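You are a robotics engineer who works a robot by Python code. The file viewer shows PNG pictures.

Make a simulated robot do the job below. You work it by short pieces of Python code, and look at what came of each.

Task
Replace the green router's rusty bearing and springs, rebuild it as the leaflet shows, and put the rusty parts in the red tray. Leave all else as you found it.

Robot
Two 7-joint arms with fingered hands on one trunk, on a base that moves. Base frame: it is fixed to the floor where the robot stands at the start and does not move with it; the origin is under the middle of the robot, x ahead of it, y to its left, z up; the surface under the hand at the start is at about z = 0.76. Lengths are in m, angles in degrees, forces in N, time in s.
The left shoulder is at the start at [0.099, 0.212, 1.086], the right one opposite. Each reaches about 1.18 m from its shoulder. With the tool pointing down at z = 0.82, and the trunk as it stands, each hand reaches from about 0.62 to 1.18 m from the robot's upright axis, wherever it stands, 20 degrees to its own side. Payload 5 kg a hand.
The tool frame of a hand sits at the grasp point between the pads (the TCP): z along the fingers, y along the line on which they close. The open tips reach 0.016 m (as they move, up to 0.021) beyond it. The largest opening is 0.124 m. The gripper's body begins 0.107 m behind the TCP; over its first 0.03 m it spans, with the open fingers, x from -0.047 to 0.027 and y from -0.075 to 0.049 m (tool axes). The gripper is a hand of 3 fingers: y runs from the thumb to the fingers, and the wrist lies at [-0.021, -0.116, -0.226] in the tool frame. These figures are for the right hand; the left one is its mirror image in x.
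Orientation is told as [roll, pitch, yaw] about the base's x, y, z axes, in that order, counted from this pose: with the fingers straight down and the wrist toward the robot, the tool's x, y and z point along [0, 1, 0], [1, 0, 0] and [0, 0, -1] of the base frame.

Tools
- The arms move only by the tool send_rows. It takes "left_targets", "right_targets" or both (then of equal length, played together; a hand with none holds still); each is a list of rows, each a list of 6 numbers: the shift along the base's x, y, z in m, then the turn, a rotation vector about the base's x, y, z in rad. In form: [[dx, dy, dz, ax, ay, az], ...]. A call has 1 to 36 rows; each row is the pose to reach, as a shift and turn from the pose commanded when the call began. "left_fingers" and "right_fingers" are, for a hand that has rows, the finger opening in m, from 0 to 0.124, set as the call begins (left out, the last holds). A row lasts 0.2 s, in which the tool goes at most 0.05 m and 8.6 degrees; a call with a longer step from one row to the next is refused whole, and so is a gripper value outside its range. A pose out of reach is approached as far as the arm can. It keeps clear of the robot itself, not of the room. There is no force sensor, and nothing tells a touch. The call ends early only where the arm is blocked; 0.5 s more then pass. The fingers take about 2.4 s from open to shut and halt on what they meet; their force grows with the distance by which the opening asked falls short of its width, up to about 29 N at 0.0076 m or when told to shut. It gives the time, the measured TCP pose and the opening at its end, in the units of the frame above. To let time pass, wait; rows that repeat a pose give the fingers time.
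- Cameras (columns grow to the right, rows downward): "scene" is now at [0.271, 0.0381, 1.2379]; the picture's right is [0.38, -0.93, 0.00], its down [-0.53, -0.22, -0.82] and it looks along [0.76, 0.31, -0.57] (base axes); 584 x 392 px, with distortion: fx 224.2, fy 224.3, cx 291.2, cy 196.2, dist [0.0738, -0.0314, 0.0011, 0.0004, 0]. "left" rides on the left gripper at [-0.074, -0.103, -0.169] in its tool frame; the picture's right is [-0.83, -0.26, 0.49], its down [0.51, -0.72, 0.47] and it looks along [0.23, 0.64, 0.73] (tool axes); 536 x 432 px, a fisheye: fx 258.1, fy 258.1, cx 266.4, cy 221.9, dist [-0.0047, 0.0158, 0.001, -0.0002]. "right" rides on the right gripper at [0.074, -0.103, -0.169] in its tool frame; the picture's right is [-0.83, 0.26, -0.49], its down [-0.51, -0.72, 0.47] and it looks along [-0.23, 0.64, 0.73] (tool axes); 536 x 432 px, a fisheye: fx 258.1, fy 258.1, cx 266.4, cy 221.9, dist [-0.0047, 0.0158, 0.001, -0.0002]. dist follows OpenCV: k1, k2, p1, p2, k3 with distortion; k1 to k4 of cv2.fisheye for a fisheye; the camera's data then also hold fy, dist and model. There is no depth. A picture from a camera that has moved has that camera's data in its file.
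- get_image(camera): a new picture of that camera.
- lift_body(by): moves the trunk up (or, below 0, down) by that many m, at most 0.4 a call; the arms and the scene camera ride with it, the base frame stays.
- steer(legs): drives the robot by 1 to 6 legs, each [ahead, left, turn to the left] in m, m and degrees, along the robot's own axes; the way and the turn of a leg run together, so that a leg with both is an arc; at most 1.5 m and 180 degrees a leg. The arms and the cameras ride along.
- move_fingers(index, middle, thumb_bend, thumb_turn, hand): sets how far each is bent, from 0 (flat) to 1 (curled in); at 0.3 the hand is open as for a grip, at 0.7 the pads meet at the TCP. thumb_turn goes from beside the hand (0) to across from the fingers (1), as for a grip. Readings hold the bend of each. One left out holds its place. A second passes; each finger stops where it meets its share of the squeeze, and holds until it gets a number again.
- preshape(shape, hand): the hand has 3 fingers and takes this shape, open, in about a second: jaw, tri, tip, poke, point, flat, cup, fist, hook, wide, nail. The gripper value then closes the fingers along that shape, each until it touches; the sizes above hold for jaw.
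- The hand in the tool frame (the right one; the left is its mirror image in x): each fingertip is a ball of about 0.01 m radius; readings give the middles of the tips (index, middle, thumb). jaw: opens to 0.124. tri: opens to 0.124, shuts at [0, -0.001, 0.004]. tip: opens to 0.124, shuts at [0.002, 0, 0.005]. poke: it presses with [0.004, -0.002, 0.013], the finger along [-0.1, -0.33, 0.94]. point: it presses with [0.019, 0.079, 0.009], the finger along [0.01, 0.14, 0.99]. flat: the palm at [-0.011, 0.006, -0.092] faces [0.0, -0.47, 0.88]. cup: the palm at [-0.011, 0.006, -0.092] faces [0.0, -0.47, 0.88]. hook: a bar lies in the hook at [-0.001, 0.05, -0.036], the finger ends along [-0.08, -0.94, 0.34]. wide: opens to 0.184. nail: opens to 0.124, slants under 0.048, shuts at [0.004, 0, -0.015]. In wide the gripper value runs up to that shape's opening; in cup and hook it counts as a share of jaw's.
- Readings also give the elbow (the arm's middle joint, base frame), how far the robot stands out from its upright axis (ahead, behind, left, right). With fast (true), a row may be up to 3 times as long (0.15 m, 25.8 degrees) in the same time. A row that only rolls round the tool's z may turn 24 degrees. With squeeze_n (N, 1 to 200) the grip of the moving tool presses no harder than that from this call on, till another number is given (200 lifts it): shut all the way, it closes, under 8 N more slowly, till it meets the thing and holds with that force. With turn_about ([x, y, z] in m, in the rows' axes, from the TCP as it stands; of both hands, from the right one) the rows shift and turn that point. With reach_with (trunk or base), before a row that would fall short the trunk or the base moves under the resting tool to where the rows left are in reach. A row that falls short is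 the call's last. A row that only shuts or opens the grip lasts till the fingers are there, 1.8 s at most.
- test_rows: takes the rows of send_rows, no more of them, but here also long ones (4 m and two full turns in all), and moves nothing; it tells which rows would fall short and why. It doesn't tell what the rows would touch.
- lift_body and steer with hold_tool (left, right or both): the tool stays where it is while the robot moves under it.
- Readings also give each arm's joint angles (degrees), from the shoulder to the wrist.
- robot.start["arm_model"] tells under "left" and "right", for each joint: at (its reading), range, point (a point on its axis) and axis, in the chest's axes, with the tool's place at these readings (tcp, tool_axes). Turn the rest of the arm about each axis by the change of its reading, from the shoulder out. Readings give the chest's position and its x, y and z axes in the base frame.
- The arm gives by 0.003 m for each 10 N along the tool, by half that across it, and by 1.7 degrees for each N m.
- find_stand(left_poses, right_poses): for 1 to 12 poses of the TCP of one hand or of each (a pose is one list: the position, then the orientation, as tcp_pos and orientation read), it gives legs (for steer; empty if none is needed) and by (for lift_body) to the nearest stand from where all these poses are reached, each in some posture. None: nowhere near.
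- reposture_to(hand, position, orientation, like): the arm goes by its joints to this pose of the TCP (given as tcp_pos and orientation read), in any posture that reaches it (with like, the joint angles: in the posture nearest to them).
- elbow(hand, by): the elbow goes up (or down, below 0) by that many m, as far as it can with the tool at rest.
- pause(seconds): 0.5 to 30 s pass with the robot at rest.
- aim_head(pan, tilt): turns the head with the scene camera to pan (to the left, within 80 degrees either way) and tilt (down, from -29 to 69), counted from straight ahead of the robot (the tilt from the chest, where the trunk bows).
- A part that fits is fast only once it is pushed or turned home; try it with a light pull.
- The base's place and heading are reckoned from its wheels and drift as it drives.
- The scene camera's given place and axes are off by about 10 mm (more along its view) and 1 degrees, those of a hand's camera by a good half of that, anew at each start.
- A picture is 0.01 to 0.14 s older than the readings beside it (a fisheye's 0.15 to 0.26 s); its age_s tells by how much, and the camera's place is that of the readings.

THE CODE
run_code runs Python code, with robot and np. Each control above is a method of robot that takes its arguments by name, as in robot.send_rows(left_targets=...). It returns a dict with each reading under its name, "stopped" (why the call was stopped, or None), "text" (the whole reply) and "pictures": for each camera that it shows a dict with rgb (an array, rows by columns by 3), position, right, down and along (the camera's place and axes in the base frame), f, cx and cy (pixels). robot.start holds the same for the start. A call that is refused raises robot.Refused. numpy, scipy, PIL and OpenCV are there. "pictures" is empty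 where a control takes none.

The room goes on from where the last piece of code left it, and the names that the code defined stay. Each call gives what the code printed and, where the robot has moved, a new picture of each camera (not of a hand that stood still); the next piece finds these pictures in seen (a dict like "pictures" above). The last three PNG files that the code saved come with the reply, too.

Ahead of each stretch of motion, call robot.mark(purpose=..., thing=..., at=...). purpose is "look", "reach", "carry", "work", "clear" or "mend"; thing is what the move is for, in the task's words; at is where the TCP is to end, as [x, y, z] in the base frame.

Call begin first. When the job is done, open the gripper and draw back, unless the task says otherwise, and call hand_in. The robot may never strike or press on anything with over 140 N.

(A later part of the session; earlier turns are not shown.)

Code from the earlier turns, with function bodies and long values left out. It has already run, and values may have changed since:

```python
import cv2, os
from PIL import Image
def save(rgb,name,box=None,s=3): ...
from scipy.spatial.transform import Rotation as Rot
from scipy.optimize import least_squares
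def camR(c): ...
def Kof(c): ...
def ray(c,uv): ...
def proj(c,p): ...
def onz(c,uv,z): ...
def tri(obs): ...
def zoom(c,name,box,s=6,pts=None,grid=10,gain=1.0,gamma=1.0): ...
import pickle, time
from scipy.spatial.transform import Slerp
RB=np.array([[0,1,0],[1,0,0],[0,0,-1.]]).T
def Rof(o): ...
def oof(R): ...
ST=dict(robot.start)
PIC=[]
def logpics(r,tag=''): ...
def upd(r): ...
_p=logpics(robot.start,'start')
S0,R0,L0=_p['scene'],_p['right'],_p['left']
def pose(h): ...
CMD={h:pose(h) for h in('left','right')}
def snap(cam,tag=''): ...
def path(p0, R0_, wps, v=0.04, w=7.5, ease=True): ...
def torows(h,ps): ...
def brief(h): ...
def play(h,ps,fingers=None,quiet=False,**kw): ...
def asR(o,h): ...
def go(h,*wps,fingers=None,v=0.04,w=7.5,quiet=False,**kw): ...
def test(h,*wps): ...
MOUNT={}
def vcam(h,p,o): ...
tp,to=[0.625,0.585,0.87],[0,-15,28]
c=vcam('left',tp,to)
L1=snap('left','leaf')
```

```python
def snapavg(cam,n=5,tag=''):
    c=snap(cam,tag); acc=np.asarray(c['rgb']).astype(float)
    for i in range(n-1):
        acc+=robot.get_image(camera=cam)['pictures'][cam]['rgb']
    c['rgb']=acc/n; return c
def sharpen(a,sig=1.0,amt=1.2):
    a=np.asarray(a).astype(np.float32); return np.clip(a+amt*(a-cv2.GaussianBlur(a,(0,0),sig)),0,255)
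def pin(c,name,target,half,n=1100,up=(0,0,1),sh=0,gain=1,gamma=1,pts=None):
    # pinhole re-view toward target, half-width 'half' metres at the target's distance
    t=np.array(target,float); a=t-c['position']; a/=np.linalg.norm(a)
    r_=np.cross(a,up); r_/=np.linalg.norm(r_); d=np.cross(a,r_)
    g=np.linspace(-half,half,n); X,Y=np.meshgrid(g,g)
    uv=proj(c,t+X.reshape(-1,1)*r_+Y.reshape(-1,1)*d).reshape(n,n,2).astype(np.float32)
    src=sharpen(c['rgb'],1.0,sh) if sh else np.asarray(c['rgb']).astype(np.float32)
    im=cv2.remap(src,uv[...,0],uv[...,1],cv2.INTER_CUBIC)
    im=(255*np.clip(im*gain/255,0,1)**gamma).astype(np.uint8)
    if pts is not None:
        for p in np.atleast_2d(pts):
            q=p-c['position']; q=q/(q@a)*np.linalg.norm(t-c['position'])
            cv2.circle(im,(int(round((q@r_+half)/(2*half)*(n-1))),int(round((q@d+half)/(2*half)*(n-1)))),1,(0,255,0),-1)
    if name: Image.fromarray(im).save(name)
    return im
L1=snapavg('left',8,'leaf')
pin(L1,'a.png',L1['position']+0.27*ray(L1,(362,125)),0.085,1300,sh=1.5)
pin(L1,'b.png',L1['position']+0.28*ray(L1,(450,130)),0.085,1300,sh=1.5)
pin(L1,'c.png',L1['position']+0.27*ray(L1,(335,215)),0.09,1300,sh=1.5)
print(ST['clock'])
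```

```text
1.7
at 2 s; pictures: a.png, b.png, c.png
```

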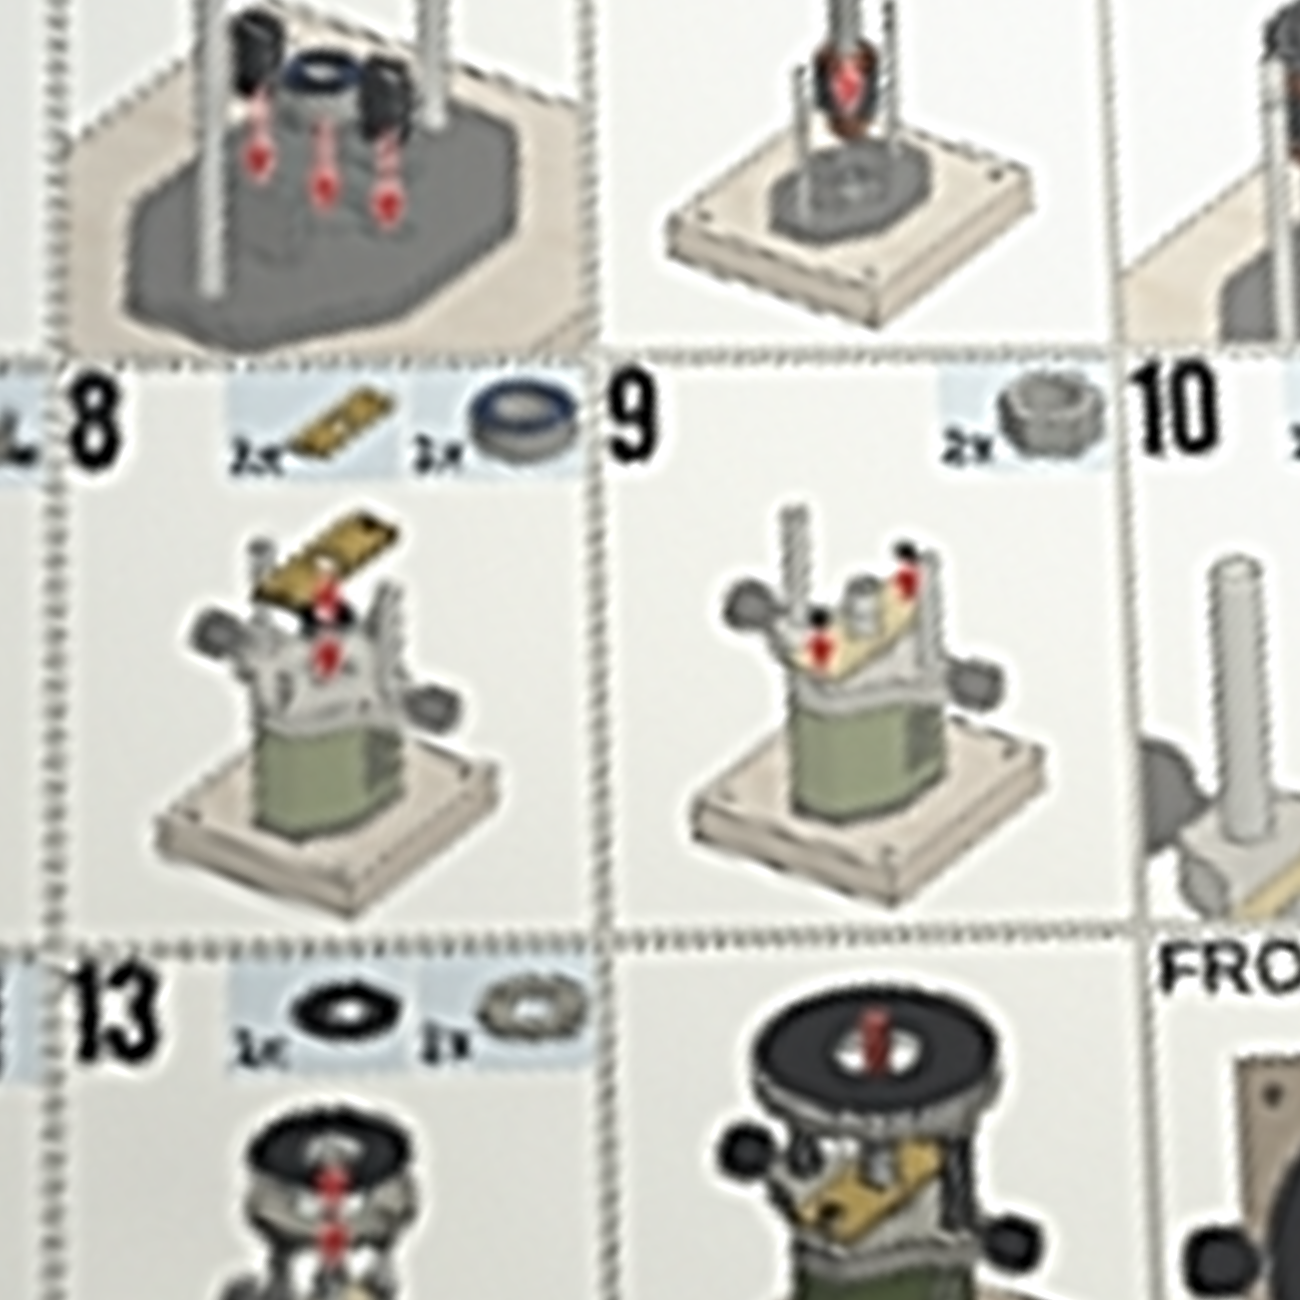

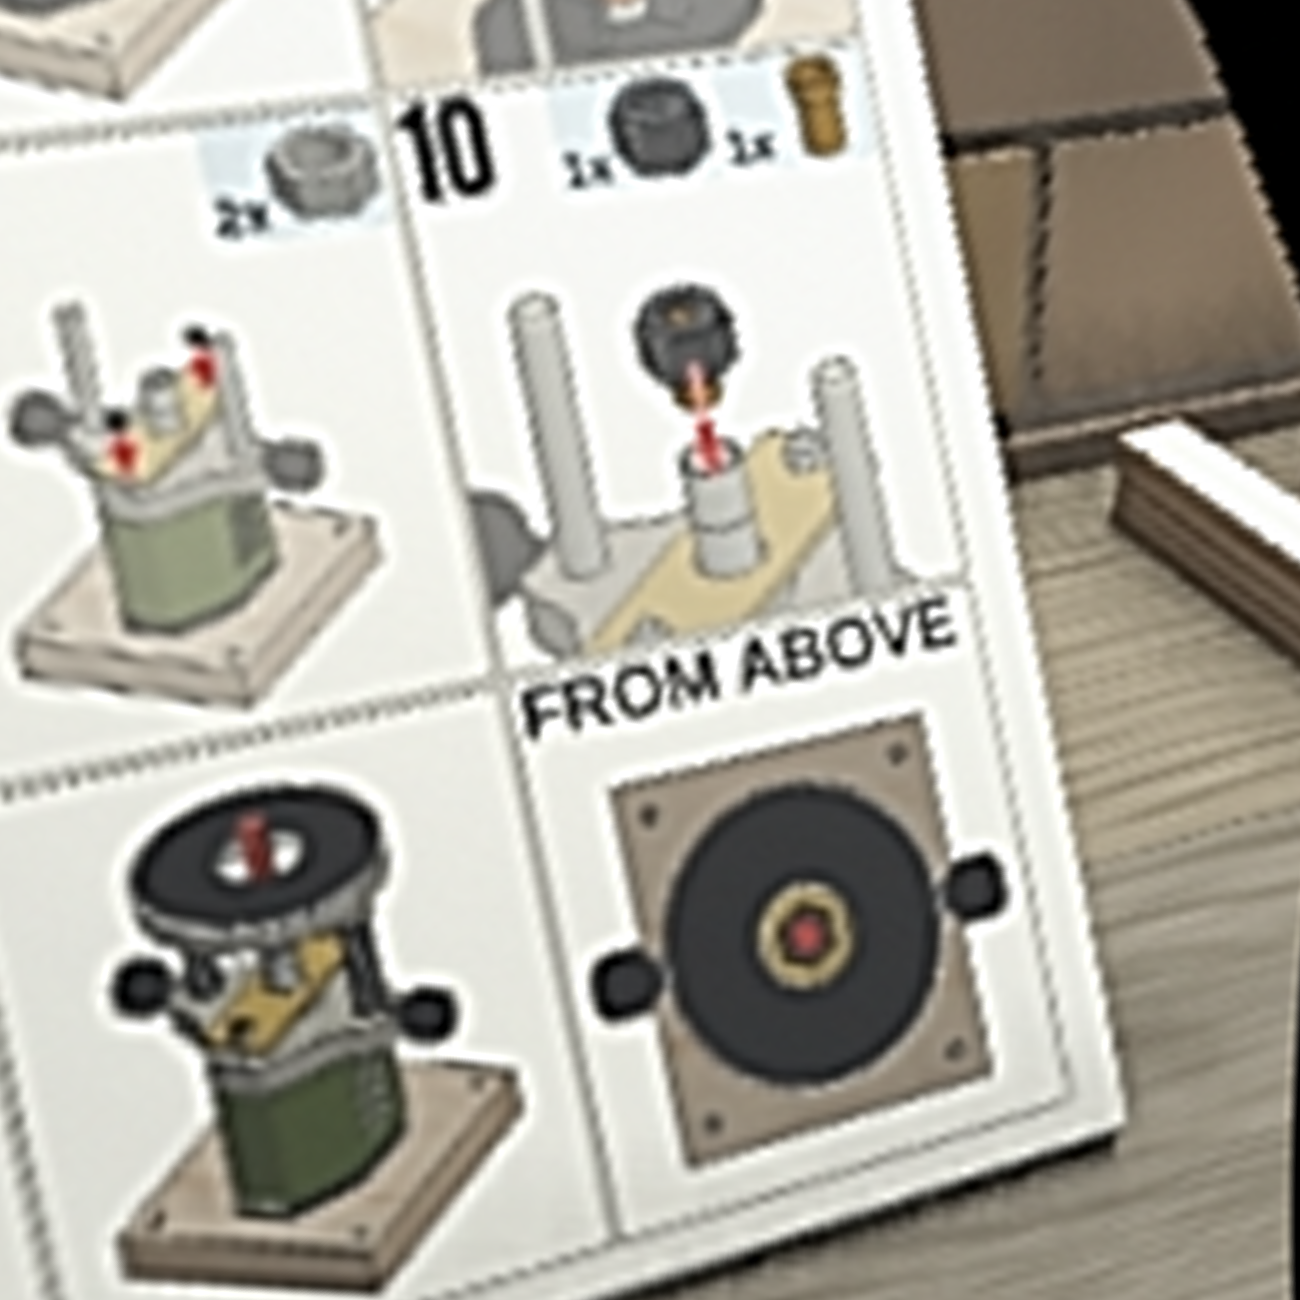

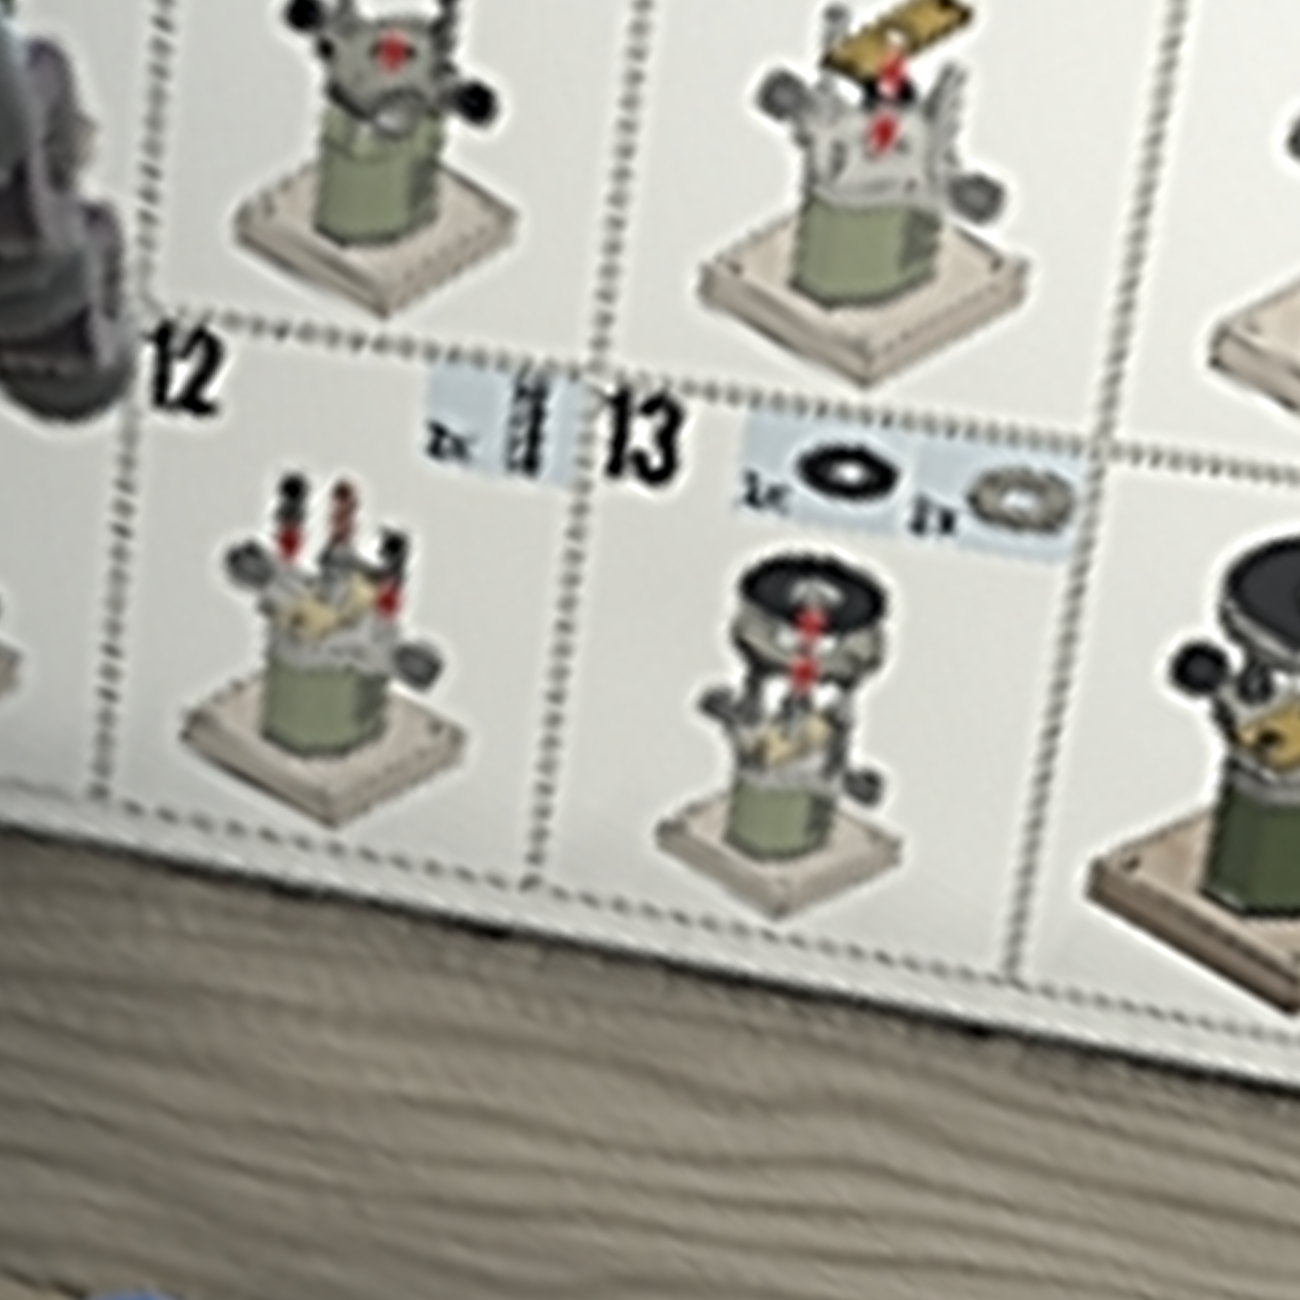

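```python
print(onz(L0,[(345,129),(455,42)],0.76)); print(onz(R0,[(120,117),(280,192)],0.76))
S1=snapavg('scene',6,'leaf'); R1=snapavg('right',6,'leaf')
def warp(c,o,e1,e2,r1,r2,res):
    a=np.arange(r1[0],r1[1],res); b=np.arange(r2[0],r2[1],res); A,B=np.meshgrid(a,b)
    X=np.array(o)+A[...,None]*np.array(e1)+B[...,None]*np.array(e2)
    uv=proj(c,X.reshape(-1,3)).reshape(*A.shape,2).astype(np.float32)
    q=(X-c['position']); cs=(q@c['along'])/np.linalg.norm(q,axis=2)
    uv[cs<(0.45 if c['model']=='fisheye' else 0.52)]=-10
    im=cv2.remap(np.asarray(c['rgb']).astype(np.float32),uv[...,0],uv[...,1],cv2.INTER_CUBIC)
    return np.clip(im,0,255),X
ims=[warp(c,[0,0,0.76],[0,-1,0],[-1,0,0],(-0.85,0.45),(-1.2,-0.3),0.002)[0] for c in(S1,R1,L0,L1)]
Image.fromarray(np.vstack([np.hstack(ims[:2]),np.hstack(ims[2:])]).astype(np.uint8)).save('a.png')
a,b=onz(L0,(345,129),0.76),onz(R0,(280,192),0.76); e1=(b-a)/np.linalg.norm(b-a); WALL=(a,e1,np.array([0,0,-1.]))
ims=[warp(c,*WALL,(-0.9,0.8),(-0.9,0.05),0.0025)[0] for c in(S1,R1,L0,L1)]
Image.fromarray(np.vstack([np.hstack(ims[:2]),np.hstack(ims[2:])]).astype(np.uint8)).save('b.png')
```

```text
[[ 0.9773  0.2879  0.76  ]
 [ 1.0888 -0.2552  0.76  ]]
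[[ 1.0152  0.2939  0.76  ]
 [ 1.0867 -0.1606  0.76  ]]
at 2 s; pictures: a.png, b.png
```

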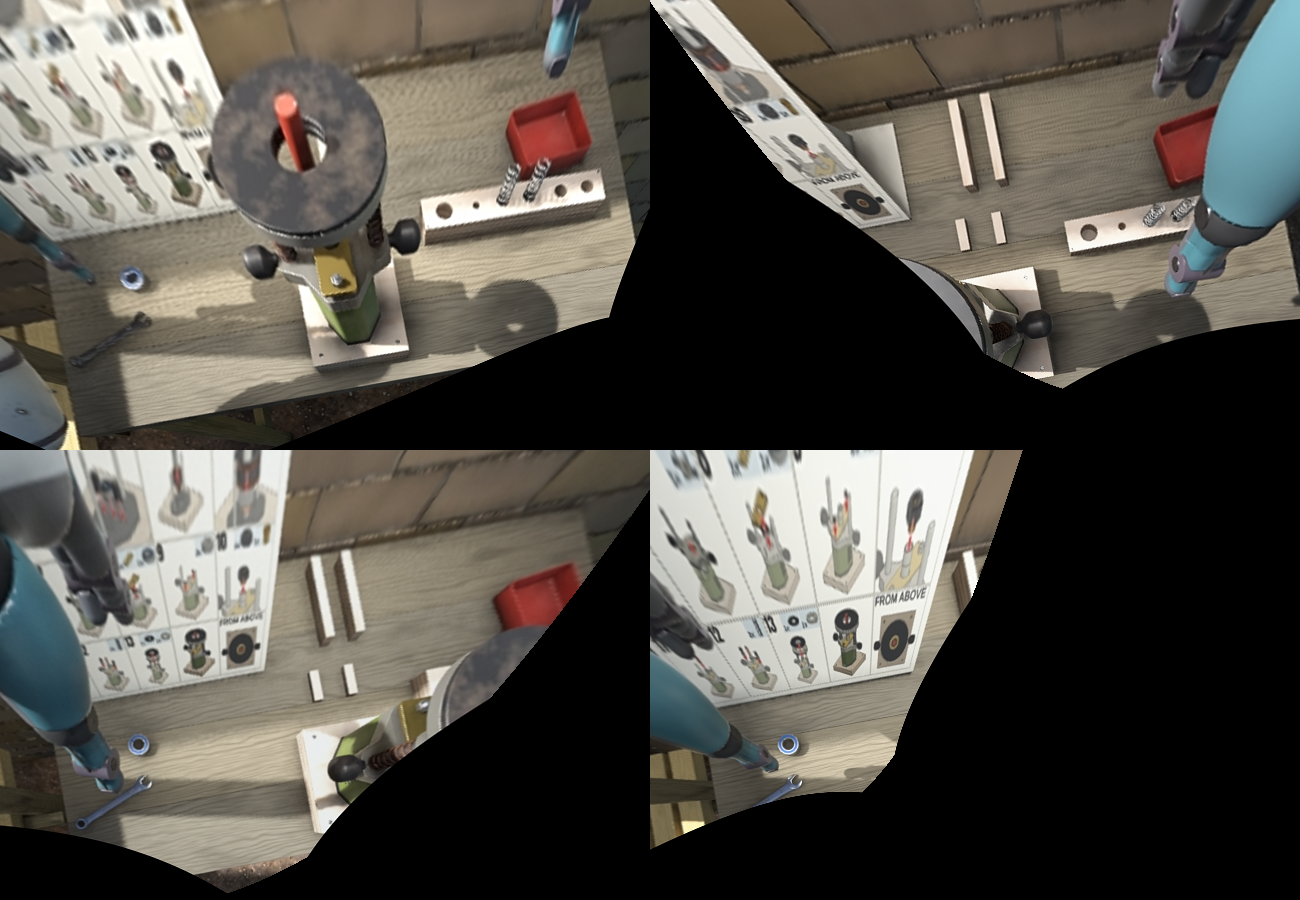

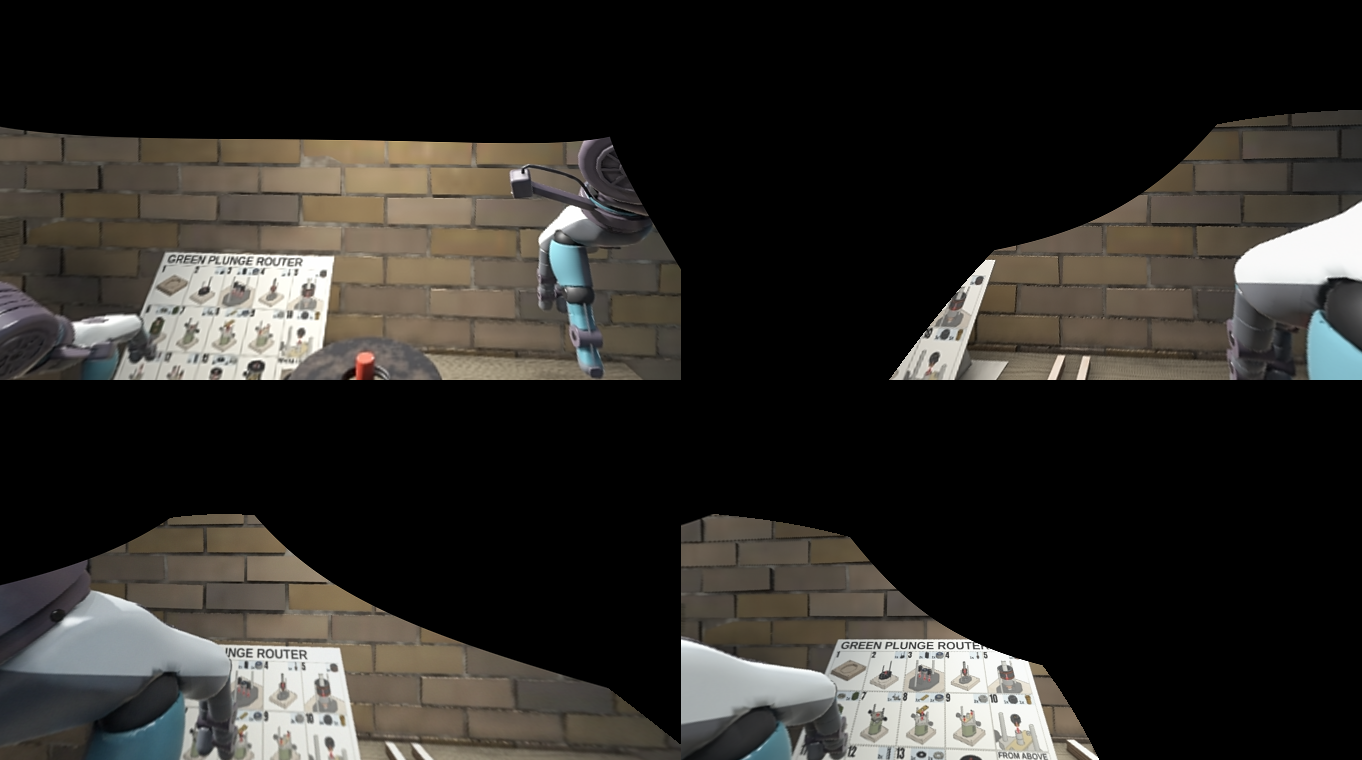

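```python
CORR={k:np.zeros(6) for k in('scene','left','right')}   # rotvec, shift in camera axes
PCORR={}
def cc(c,corr=None,pc=None):
    if c.get('corrected'): c=PIC[c['id']]
    x=(CORR if corr is None else corr)[c['cam']]
    R=camR(c); d=dict(c); A=R@Rot.from_rotvec(x[:3]).as_matrix(); p=c['position']+R@x[3:]
    y=(PCORR if pc is None else pc).get(c['id'])
    if y is not None: A=Rot.from_rotvec(y[:3]).as_matrix()@A; p=p+y[3:]
    d.update(position=p,right=A[:,0],down=A[:,1],along=A[:,2],corrected=True); return d
def planeframe(k,x):
    if k=='table': return np.array([0,0,x[0]]),np.array([0,-1.,0]),np.array([-1.,0,0])
    if k=='wall': return np.array([x[0],0,0.76]),np.array([np.sin(x[1]),-np.cos(x[1]),0]),np.array([0,0,-1.])
    if k=='leaf':
        e1=np.array([np.sin(x[1]),-np.cos(x[1]),0]); n=np.array([np.cos(x[1]),np.sin(x[1]),0])
        return np.array([x[0],0.325,0.765]),e1,-(np.cos(x[2])*np.array([0,0,1.])+np.sin(x[2])*n)
PL={'table':np.array([0.76]),'wall':np.array([1.05,0.19]),'leaf':np.array([0.758,0.185,0.4])}
RNG={'table':((-0.72,0.36),(-1.08,-0.36),0.0012),'wall':((-1.2,0.6),(-0.7,-0.03),0.002),'leaf':((-0.42,0),(-0.28,0),0.001)}
def onplane(c,uv,fr):
    o,e1,e2=fr; n=np.cross(e1,e2); d=np.atleast_2d(ray(c,uv))
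    return c['position']+d*(((o-c['position'])@n)/(d@n))[:,None]
def handmask(c):
    m=np.ones(c['rgb'].shape[:2],np.uint8)*255
    if c['cam']!='scene':
        poly=np.array([(0,215),(60,190),(170,150),(215,160),(270,215),(262,300),(308,355),(300,390),(250,385),(150,320),(85,380),(60,432),(0,432)])
        if c['cam']=='right': poly=np.array([(536,160),(470,150),(360,122),(325,140),(262,195),(268,300),(220,375),(235,397),(300,390),(400,320),(470,380),(480,432),(536,432)])
        cv2.fillPoly(m,[poly.astype(np.int32)],0)
        yy,xx=np.mgrid[:m.shape[0],:m.shape[1]]; m[np.hypot(xx-c['cx'],yy-c['cy'])>298]=0
    return m
def gwarp(c,k):
    c2=dict(cc(c)); g=np.asarray(c['rgb']).astype(np.float32).mean(2)
    c2['rgb']=np.dstack([g,handmask(c).astype(np.float32),g])
    im,X=warp(c2,*planeframe(k,PL[k]),*RNG[k]); g=np.log(im[...,0]+20)
    g=cv2.GaussianBlur(g,(0,0),1.2)-cv2.GaussianBlur(g,(0,0),6)
    return g,im[...,1]>250,X
def match(a,b,k,srch=14,hw=16,thr=0.8):
    ga,ma,X=gwarp(a,k); gb,mb,_=gwarp(b,k)
    m=cv2.erode((ma&mb).astype(np.uint8),np.ones((2*hw+9,2*hw+9),np.uint8)); e=hw+srch+1
    m[:e]=0;m[-e:]=0;m[:,:e]=0;m[:,-e:]=0
    if m.sum()<50: return None
    pts=cv2.goodFeaturesToTrack(ga,300,0.002,14,mask=m,blockSize=15); A=[];B=[]
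    if pts is None: return None
    for x,y in pts.reshape(-1,2).astype(int):
        r=cv2.matchTemplate(gb[y-hw-srch:y+hw+srch+1,x-hw-srch:x+hw+srch+1],ga[y-hw:y+hw+1,x-hw:x+hw+1],cv2.TM_CCOEFF_NORMED)
        j,i=np.unravel_index(r.argmax(),r.shape)
        if r[j,i]<thr or min(i,j)==0 or max(i,j)==2*srch: continue
        H=np.array([[r[j,i+1]+r[j,i-1]-2*r[j,i],(r[j+1,i+1]+r[j-1,i-1]-r[j+1,i-1]-r[j-1,i+1])/4],[0,r[j+1,i]+r[j-1,i]-2*r[j,i]]]); H[1,0]=H[0,1]
        if np.linalg.eigvalsh(H).max()>-0.012: continue
        d=-np.linalg.solve(H,[(r[j,i+1]-r[j,i-1])/2,(r[j+1,i]-r[j-1,i])/2])
        if abs(d).max()>1: continue
        A.append(X[y,x]); B.append(X[y,x]+(X[0,1]-X[0,0])*(i-srch+d[0])+(X[1,0]-X[0,0])*(j-srch+d[1]))
    if len(A)<4: return None
    return (a['id'],b['id'],k,proj(cc(a),A),proj(cc(b),B))
TR=[]  # manual tracks: list of [(pic id,uv),...]
def BA(M,verbose=True,sp=0.0004,sr=0.0012):
    ids=sorted({m[0] for m in M}|{m[1] for m in M}|{i for t in TR for i,_ in t}); ks=list(PL); cs=list(CORR)
    def unpack(x):
        corr={k:x[6*i:6*i+6] for i,k in enumerate(cs)}; o=18; pl={}
        for k in ks: pl[k]=x[o:o+len(PL[k])]; o+=len(PL[k])
        pc={i:x[o+6*j:o+6*j+6] for j,i in enumerate(ids)}
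        return corr,pl,pc
    def f(x,det=False):
        corr,pl,pc=unpack(x); C={i:cc(PIC[i],corr,pc) for i in ids}; res=[]
        for a,b,k,ua,ub in M:
            fr=planeframe(k,pl[k]); e=((proj(C[b],onplane(C[a],ua,fr))-ub)-(proj(C[a],onplane(C[b],ub,fr))-ua))/2
            if det: print(a,b,k,len(e),'med',np.median(np.linalg.norm(e,axis=1)).round(2))
            e=e/0.4; n=np.linalg.norm(e,axis=1,keepdims=True)+1e-9
            res.append((e/n*np.sqrt(np.log1p(n**2))).ravel()*min(1,np.sqrt(25/len(e))))
        for t in TR:
            p,_=tri([(C[i],uv) for i,uv in t]); e=np.array([proj(C[i],p)-uv for i,uv in t])
            if det: print(p,e.round(1).tolist())
            res.append(e.ravel()/0.6)
        for k in cs:
            s=1 if k=='scene' else 0.6
            res.append(corr[k]/(s*np.array([0.012]*3+[0.006,0.006,0.01])))
        for i in ids: res.append(pc[i]/np.array([sr]*3+[sp]*3))
        res.append((pl['table']-0.76)/0.005)
        return np.concatenate(res)
    x0=np.concatenate([CORR[k] for k in cs]+[PL[k] for k in ks]+[PCORR.get(i,np.zeros(6)) for i in ids])
    s=least_squares(f,x0,x_scale=0.01,max_nfev=30)
    corr,pl,pc=unpack(s.x); CORR.update(corr); PL.update(pl); PCORR.update(pc)
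    if verbose:
        f(s.x,True); sd=np.sqrt(np.diag(np.linalg.pinv(s.jac.T@s.jac)))
        for i,k in enumerate(cs): print(k,np.degrees(CORR[k][:3]).round(2),(CORR[k][3:]*1000).round(1),'sd',np.degrees(sd[6*i:6*i+3]).round(2),(sd[6*i+3:6*i+6]*1000).round(1))
        print(PL)
TR=[[(S0['id'],(385.3,247)),(R0['id'],(171.3,282.3))],[(S0['id'],(410.7,251)),(R0['id'],(206.3,293.5))],
[(S0['id'],(368.5,237)),(R0['id'],(153,258.5)),(L0['id'],(488.3,120))],[(S0['id'],(329.3,323.6)),(R0['id'],(51.3,395))],
[(S0['id'],(257.2,307.4)),(L0['id'],(533,278.5))],[(S0['id'],(176.2,220.4)),(L0['id'],(299.3,317.5)),(L1['id'],(322,332.5))],
[(S0['id'],(252,235.3)),(L0['id'],(506,220.5))],[(S0['id'],(354,252.4)),(R0['id'],(68.5,344.5))],
[(R0['id'],(33.5,173.5)),(L0['id'],(380.5,190.5)),(L1['id'],(515,188))],[(S0['id'],(282.5,119.3)),(L0['id'],(290.5,64.3)),(R0['id'],(78.5,13))],
[(R0['id'],(62,196.5)),(L0['id'],(416.8,169.6))],[(R0['id'],(87.5,242.6)),(L0['id'],(463,159.3))],[(R0['id'],(127,126.5)),(L0['id'],(361.3,116.7))],[(R0['id'],(150.5,136)),(L0['id'],(377,104))]]
BA([])
import itertools
t0=time.time()
M=[m for a,b in itertools.combinations([S1,R0,L0,L1],2) for k in PL for m in[match(a,b,k)] if m]
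print(time.time()-t0); BA(M)
```

```text
[ 0.7296 -0.0302  0.7879] [[0.0, 0.0], [-0.1, -0.0]]
[ 0.7412 -0.0899  0.7883] [[0.2, 0.0], [-0.3, -0.2]]
[0.7498 0.0142 0.788 ] [[-0.0, -0.3], [0.2, 0.1], [0.1, 0.3]]
[0.4844 0.0553 0.7921] [[-0.0, -0.0], [0.0, 0.0]]
[0.4591 0.1972 0.7882] [[-0.2, 0.2], [-0.0, -0.4]]
[0.6127 0.5704 0.7659] [[0.2, -0.1], [-0.1, 0.1], [-0.0, 0.2]]
[0.5357 0.2433 0.9011] [[0.0, 0.0], [-0.0, -0.0]]
[0.5712 0.0416 0.9036] [[-0.0, -0.0], [0.0, 0.0]]
[0.768  0.3182 0.7583] [[0.1, -0.2], [0.2, 0.3], [-0.1, -0.4]]
[0.9164 0.346  1.0196] [[-0.2, 0.2], [0.0, -0.2], [0.3, -0.1]]
[0.7624 0.2275 0.7633] [[-0.1, 0.2], [-0.2, -0.2]]
[0.7199 0.1299 0.7643] [[0.1, -0.4], [0.2, 0.2]]
[0.9778 0.2319 0.7788] [[-0.1, 0.3], [-0.2, -0.2]]
[0.9892 0.1719 0.7797] [[-0.1, 0.2], [-0.1, -0.2]]
code8:83: RuntimeWarning: invalid value encountered in sqrt
  f(s.x,True); sd=np.sqrt(np.diag(np.linalg.pinv(s.jac.T@s.jac)))
scene [-0.85 -0.06 -0.6 ] [-9.   4.1 -7.4] sd [0.34 0.29 0.33] [3.4 4.1 3.8]
left [ 0.16 -0.13 -0.31] [-0.4 -3.7 -6.3] sd [0.23 0.29 0.29] [2.5 2.8 3. ]
right [-0.33  0.12  0.02] [ 0.   0.3 13.8] sd [0.31 0.33 0.27] [3.1 2.8 3.7]
{'table': array([0.76]), 'wall': array([ 4.0395, -6.0948]), 'leaf': array([ 0.2429, 13.9168, -4.6669])}
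4.966650485992432
6 1 table 6 med 0.7
6 2 table 4 med 2.49
6 5 table 7 med 0.28
1 2 table 12 med 0.43
2 5 table 11 med 2.66
[ 0.7294 -0.0307  0.787 ] [[-0.0, -0.0], [0.0, 0.0]]
[ 0.7407 -0.0905  0.7874] [[0.0, -0.0], [-0.1, -0.0]]
[0.7513 0.0139 0.7844] [[-0.2, -0.0], [0.3, -0.1], [0.2, 0.1]]
[0.485  0.0558 0.7893] [[-0.1, -0.1], [0.1, 0.1]]
[0.459  0.1994 0.7873] [[-0.1, 0.1], [-0.0, -0.2]]
[0.6114 0.5712 0.7688] [[0.4, -0.1], [0.2, 0.4], [-0.7, 0.0]]
[0.536  0.2455 0.902 ] [[-0.2, 0.2], [-0.1, -0.5]]
[0.5719 0.0414 0.9043] [[0.0, 0.0], [-0.1, -0.1]]
[0.7703 0.319  0.7544] [[0.0, -0.1], [0.4, 0.2], [-0.5, -0.3]]
[0.9188 0.3464 1.0181] [[-0.1, 0.6], [-0.0, -0.3], [0.3, -0.7]]
[0.7645 0.2281 0.7591] [[-0.1, 0.2], [-0.2, -0.2]]
[0.7215 0.1302 0.7602] [[0.1, -0.4], [0.2, 0.2]]
[0.9818 0.2323 0.7741] [[-0.1, 0.3], [-0.2, -0.2]]
[0.9932 0.1718 0.7749] [[-0.1, 0.2], [-0.1, -0.2]]
scene [-1.27 -0.15 -0.32] [ -8.4  -2.4 -10.4] sd [0.24 0.26 0.19] [3.1 3.  3.5]
left [ 0.03 -0.32 -0.11] [-0.4 -4.1 -6. ] sd [0.19 0.25 0.24] [2.1 2.4 2.3]
right [-0.36  0.29  0.19] [-1.5  1.5 15.2] sd [0.27 0.29 0.23] [3.  2.6 2.8]
{'table': array([0.7595]), 'wall': array([ 2.5771e+08, -1.1021e+08]), 'leaf': array([-5.9939e+08,  2.8737e+08, -2.4071e+08])}
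at 2 s; pictures: none, as the robot has not moved
```

```python
import inspect
PL0={'table':np.array([0.76]),'wall':np.array([1.06,0.175]),'leaf':np.array([0.769,0.18,0.52])}
PL.update({k:v.copy() for k,v in PL0.items()})
def BA(M,verbose=True,sp=0.0004,sr=0.0012,showtr=False):
    ids=sorted({m[0] for m in M}|{m[1] for m in M}|{i for t in TR for i,_ in t}); ks=list(PL); cs=list(CORR)
    def unpack(x):
        corr={k:x[6*i:6*i+6] for i,k in enumerate(cs)}; o=18; pl={}
        for k in ks: pl[k]=x[o:o+len(PL[k])]; o+=len(PL[k])
        pc={i:x[o+6*j:o+6*j+6] for j,i in enumerate(ids)}
        return corr,pl,pc
    def f(x,det=False):
        corr,pl,pc=unpack(x); C={i:cc(PIC[i],corr,pc) for i in ids}; res=[]
        for a,b,k,ua,ub in M:
            fr=planeframe(k,pl[k]); e=((proj(C[b],onplane(C[a],ua,fr))-ub)-(proj(C[a],onplane(C[b],ub,fr))-ua))/2
            if det: print((a,b,k,len(e),float(np.median(np.linalg.norm(e,axis=1)).round(2))),end=' ')
            e=e/0.35; n=np.linalg.norm(e,axis=1,keepdims=True)+1e-9
            res.append((e/n*np.sqrt(np.log1p(n**2))).ravel()*min(1,np.sqrt(30/len(e))))
        for t in TR:
            p,_=tri([(C[i],uv) for i,uv in t]); e=np.array([proj(C[i],p)-uv for i,uv in t])
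            if det and showtr: print(p,e.round(1).tolist())
            res.append(e.ravel()/0.6)
        for k in cs:
            s=1 if k=='scene' else 0.6
            res.append(corr[k]/(s*np.array([0.012]*3+[0.006,0.006,0.01])))
        for i in ids: res.append(pc[i]/np.array([sr]*3+[sp]*3))
        res.append((pl['table']-0.76)/0.005); res.append((pl['wall']-PL0['wall'])/0.1); res.append((pl['leaf']-PL0['leaf'])/0.1)
        return np.concatenate(res)
    x0=np.concatenate([CORR[k] for k in cs]+[PL[k] for k in ks]+[PCORR.get(i,np.zeros(6)) for i in ids])
    s=least_squares(f,x0,x_scale=0.01,max_nfev=25)
    corr,pl,pc=unpack(s.x); CORR.update(corr); PL.update(pl); PCORR.update(pc)
    if verbose:
        f(s.x,True); print(); sd=np.sqrt(np.diag(np.linalg.pinv(s.jac.T@s.jac)))
        for i,k in enumerate(cs): print(k,np.degrees(CORR[k][:3]).round(2),(CORR[k][3:]*1000).round(1),'sd',np.degrees(sd[6*i:6*i+3]).round(2),(sd[6*i+3:6*i+6]*1000).round(1))
        print(PL)
for it in range(3):
    M=[m for a,b in itertools.combinations([S1,R1,L0,L1],2) for k in PL for m in[match(a,b,k,srch=(14,8,5)[it])] if m]
    BA(M,showtr=it==2)
```

```text
(6, 7, 'table', 6, 0.13) (6, 7, 'wall', 21, 0.3) (6, 7, 'leaf', 7, 0.09) (6, 2, 'table', 5, 3.19) (6, 2, 'wall', 19, 0.28) (6, 2, 'leaf', 45, 0.1) (6, 5, 'table', 7, 0.25) (6, 5, 'wall', 15, 0.43) (6, 5, 'leaf', 92, 0.14) (7, 2, 'table', 20, 3.32) (7, 2, 'wall', 13, 0.87) (7, 2, 'leaf', 11, 0.09) (7, 5, 'leaf', 11, 0.08) (2, 5, 'table', 12, 3.33) (2, 5, 'wall', 5, 0.39) (2, 5, 'leaf', 56, 0.08) 
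scene [-0.83 -0.17 -0.38] [-7.8  3.8 -8.1] sd [0.17 0.18 0.16] [2.5 2.4 2.8]
left [ 0.17 -0.15 -0.11] [-0.  -4.5 -7.9] sd [0.14 0.18 0.17] [1.4 2.  2.1]
right [-0.42 -0.37  0.27] [ 0.9  1.8 17.6] sd [0.2  0.14 0.17] [2.6 2.2 2.2]
{'table': array([0.7578]), 'wall': array([1.0537, 0.1821]), 'leaf': array([0.7657, 0.1858, 0.5343])}
(6, 7, 'table', 5, 0.11) (6, 7, 'wall', 19, 0.26) (6, 7, 'leaf', 10, 0.12) (6, 2, 'wall', 20, 0.24) (6, 2, 'leaf', 50, 0.1) (6, 5, 'table', 6, 0.15) (6, 5, 'wall', 18, 0.37) (6, 5, 'leaf', 99, 0.14) (7, 2, 'table', 9, 3.22) (7, 2, 'wall', 12, 0.91) (7, 2, 'leaf', 12, 0.08) (7, 5, 'leaf', 12, 0.07) (2, 5, 'table', 9, 3.17) (2, 5, 'wall', 4, 0.3) (2, 5, 'leaf', 59, 0.07) 
scene [-0.72 -0.16 -0.46] [-7.7  4.5 -7.6] sd [0.16 0.18 0.15] [2.5 2.4 2.8]
left [ 0.21 -0.17 -0.21] [ 0.2 -4.6 -8. ] sd [0.14 0.18 0.16] [1.4 2.  2.1]
right [-0.31 -0.33  0.26] [ 0.8  1.7 17.7] sd [0.19 0.14 0.16] [2.6 2.2 2.2]
{'table': array([0.758]), 'wall': array([1.053 , 0.1816]), 'leaf': array([0.7657, 0.1864, 0.5332])}
(6, 7, 'table', 5, 0.12) (6, 7, 'wall', 21, 0.28) (6, 7, 'leaf', 13, 0.12) (6, 2, 'wall', 21, 0.28) (6, 2, 'leaf', 56, 0.1) (6, 5, 'table', 5, 0.11) (6, 5, 'wall', 17, 0.29) (6, 5, 'leaf', 104, 0.13) (7, 2, 'table', 4, 0.19) (7, 2, 'wall', 14, 0.54) (7, 2, 'leaf', 16, 0.1) (7, 5, 'leaf', 16, 0.06) (2, 5, 'wall', 6, 0.3) (2, 5, 'leaf', 65, 0.08) [ 0.7289 -0.0292  0.7892] [[-0.1, -0.1], [0.1, 0.1]]
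[ 0.7402 -0.0884  0.7896] [[-0.0, -0.0], [0.0, 0.0]]
[0.748  0.0147 0.7908] [[0.0, -0.4], [0.2, 0.4], [0.0, 0.4]]
[0.4856 0.0557 0.7912] [[-0.1, -0.1], [0.1, 0.1]]
[0.4587 0.1968 0.7906] [[-0.3, 0.3], [-0.1, -0.5]]
[0.6117 0.5681 0.77  ] [[0.3, -0.1], [0.0, 0.0], [-0.4, 0.4]]
[0.5349 0.2424 0.9029] [[-0.1, 0.1], [-0.0, -0.2]]
[0.5724 0.0413 0.9028] [[0.1, 0.0], [-0.1, -0.1]]
[0.767  0.3172 0.7608] [[0.1, -0.0], [0.2, 0.3], [-0.2, -0.5]]
[0.9159 0.3445 1.0207] [[0.0, 0.4], [0.0, 0.0], [0.2, -0.7]]
[0.7613 0.2267 0.7658] [[-0.1, 0.3], [-0.2, -0.2]]
[0.7189 0.1295 0.7669] [[0.0, -0.2], [0.1, 0.1]]
[0.9748 0.2311 0.7818] [[-0.1, 0.1], [-0.1, -0.1]]
[0.9857 0.1714 0.7828] [[0.0, -0.1], [0.1, 0.0]]

scene [-0.68 -0.19 -0.48] [-7.3  4.7 -7.3] sd [0.16 0.18 0.15] [2.4 2.4 2.7]
left [ 0.24 -0.19 -0.25] [ 0.4 -4.6 -8.2] sd [0.14 0.17 0.15] [1.4 2.  2.1]
right [-0.24 -0.35  0.26] [ 1.   1.9 17.9] sd [0.18 0.14 0.16] [2.6 2.2 2.2]
{'table': array([0.758]), 'wall': array([1.0543, 0.1846]), 'leaf': array([0.7656, 0.1873, 0.5327])}
at 2 s; pictures: none, as the robot has not moved
```

```python
def tips(c,h):
    s=c['st']; return np.array(s[h+'_tcp_pos'])+np.array(s[h+'_fingertips'])@Rof(s[h+'_orientation']).T
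def ballpts(c,p,r=0.01,n=40):
    a=p-c['position']; a=a/np.linalg.norm(a); u=np.cross(a,[0.1,0.2,1]); u/=np.linalg.norm(u); v=np.cross(a,u); t=np.linspace(0,2*np.pi,n,endpoint=False)
    return p+r*(np.outer(np.cos(t),u)+np.outer(np.sin(t),v))
def circ(p,r,n=48,R=None):
    t=np.linspace(0,2*np.pi,n,endpoint=False); q=np.c_[r*np.cos(t),r*np.sin(t),0*t]
    return np.array(p)+(q if R is None else q@R.T)
for c,h,n,box in((R1,'right','a.png',(200,170,340,400)),(L1,'left','b.png',(190,170,330,400)),(S1,'right','c.png',(420,130,500,220))):
    c2=cc(c); zoom(c2,n,box,5 if c['cam']!='scene' else 10,pts=np.vstack([ballpts(c2,p) for p in tips(c,h)]))
```

```text
at 2 s; pictures: a.png, b.png, c.png
```

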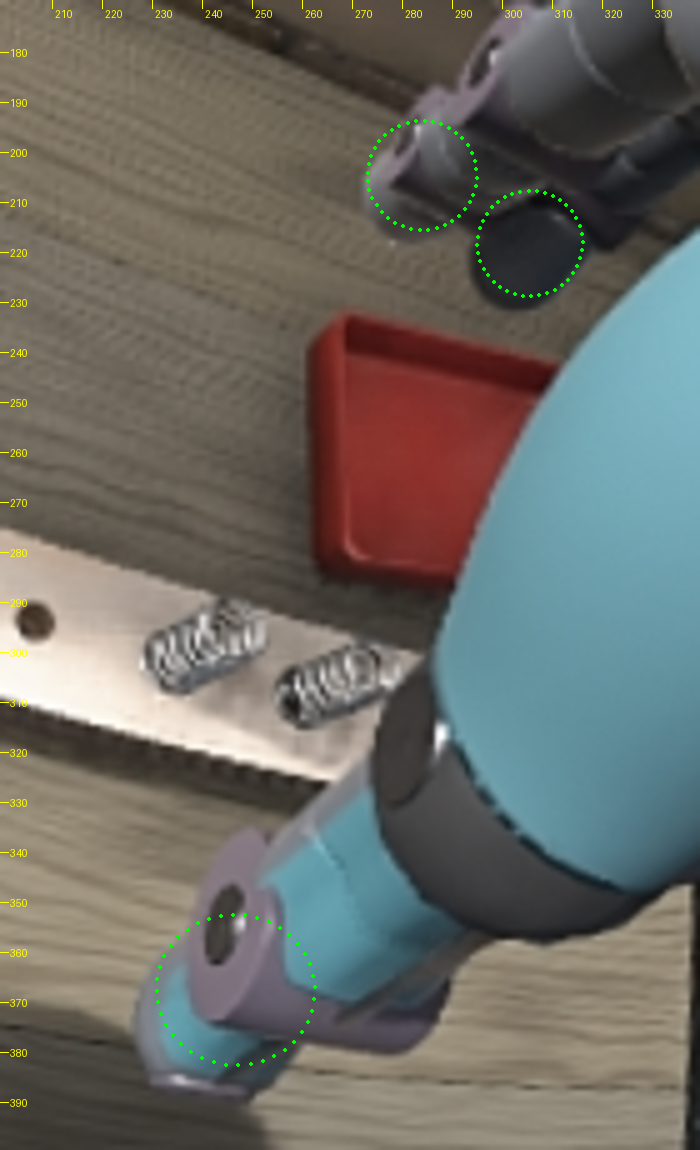

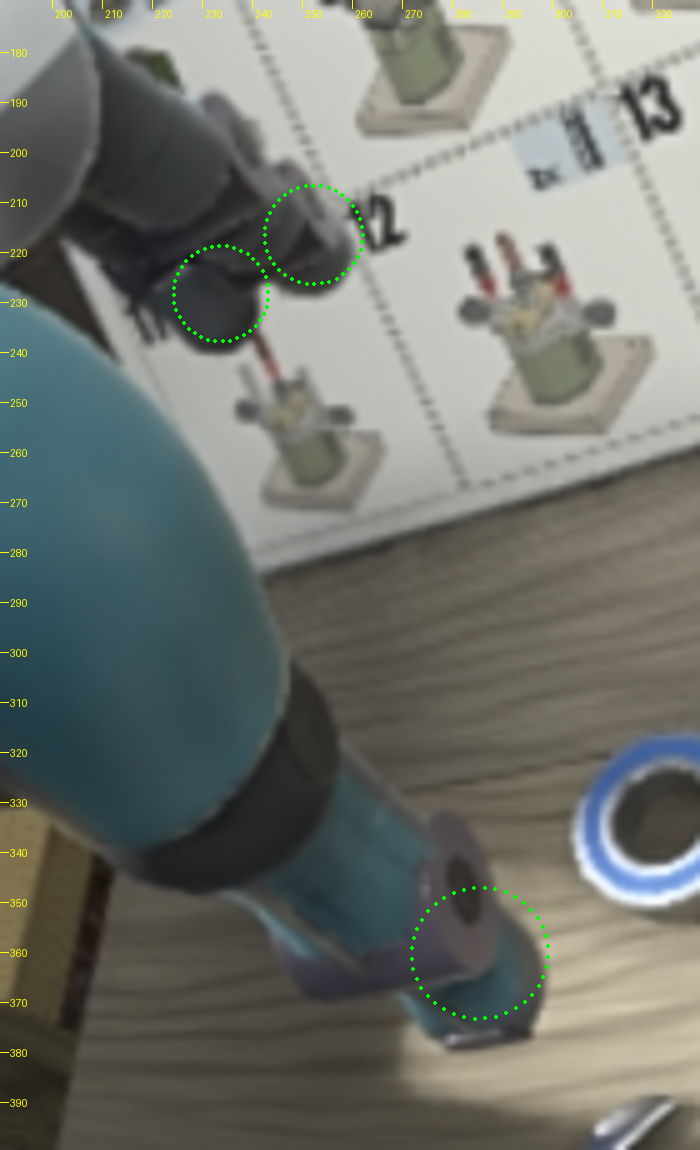

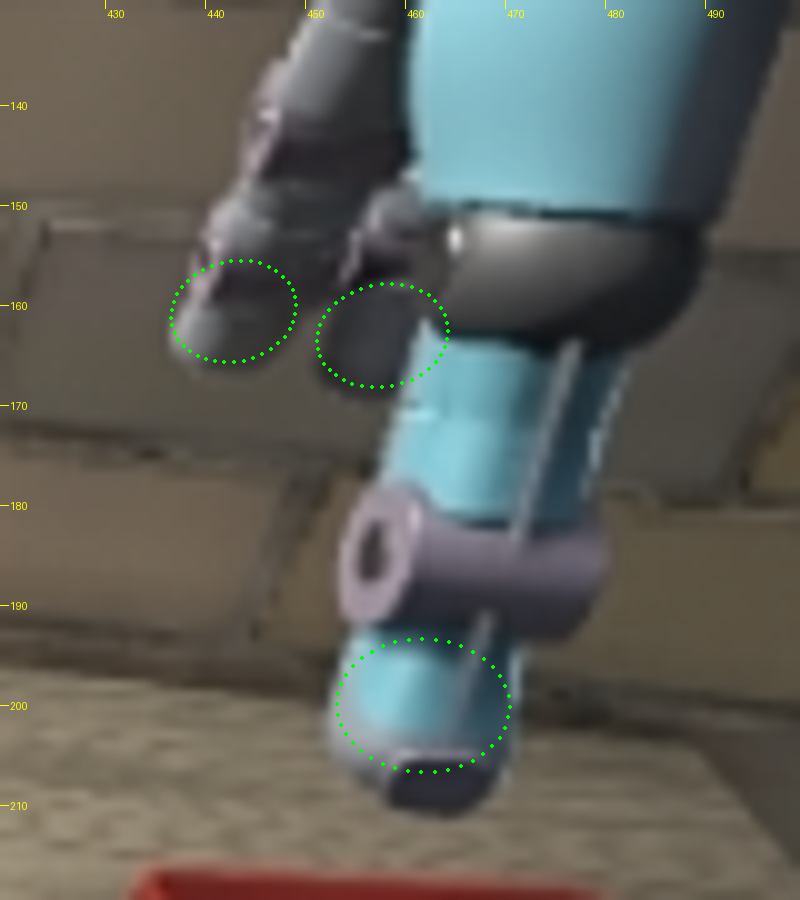

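```python
def fitcirc(obs,x0,fix=()):
    # obs: list of (cam, pixel list); x=(cx,cy,z,r); residual in px-ish
    x0=np.array(x0,float); fr=[i for i in range(4) if i not in fix]
    def f(y):
        x=x0.copy(); x[fr]=y; r=[]
        for c,uv in obs:
            q=proj(c,circ(x[:3],x[3],720)); uv=np.array(uv,float)
            for u in uv:
                j=np.argmin(np.linalg.norm(q-u,axis=1)); t=q[(j+1)%720]-q[j-1]; t/=np.linalg.norm(t)
                r.append(t[0]*(u-q[j])[1]-t[1]*(u-q[j])[0])
        return np.array(r)
    s=least_squares(f,x0[fr],x_scale=0.001,diff_step=1e-5); x=x0.copy(); x[fr]=s.x
    return x,s.fun.round(1)
zoom(cc(S1),'a.png',(235,165,375,300),9,gamma=0.75)
RC=np.array([0.5537,0.1418])
pin(cc(R1),'b.png',[*RC,0.93],0.13,1000,gamma=0.7,sh=0.6)
pin(cc(L0),'c.png',[*RC,0.93],0.13,1000,gamma=0.7,sh=0.6)
```

```text
at 2 s; pictures: a.png, b.png, c.png
```

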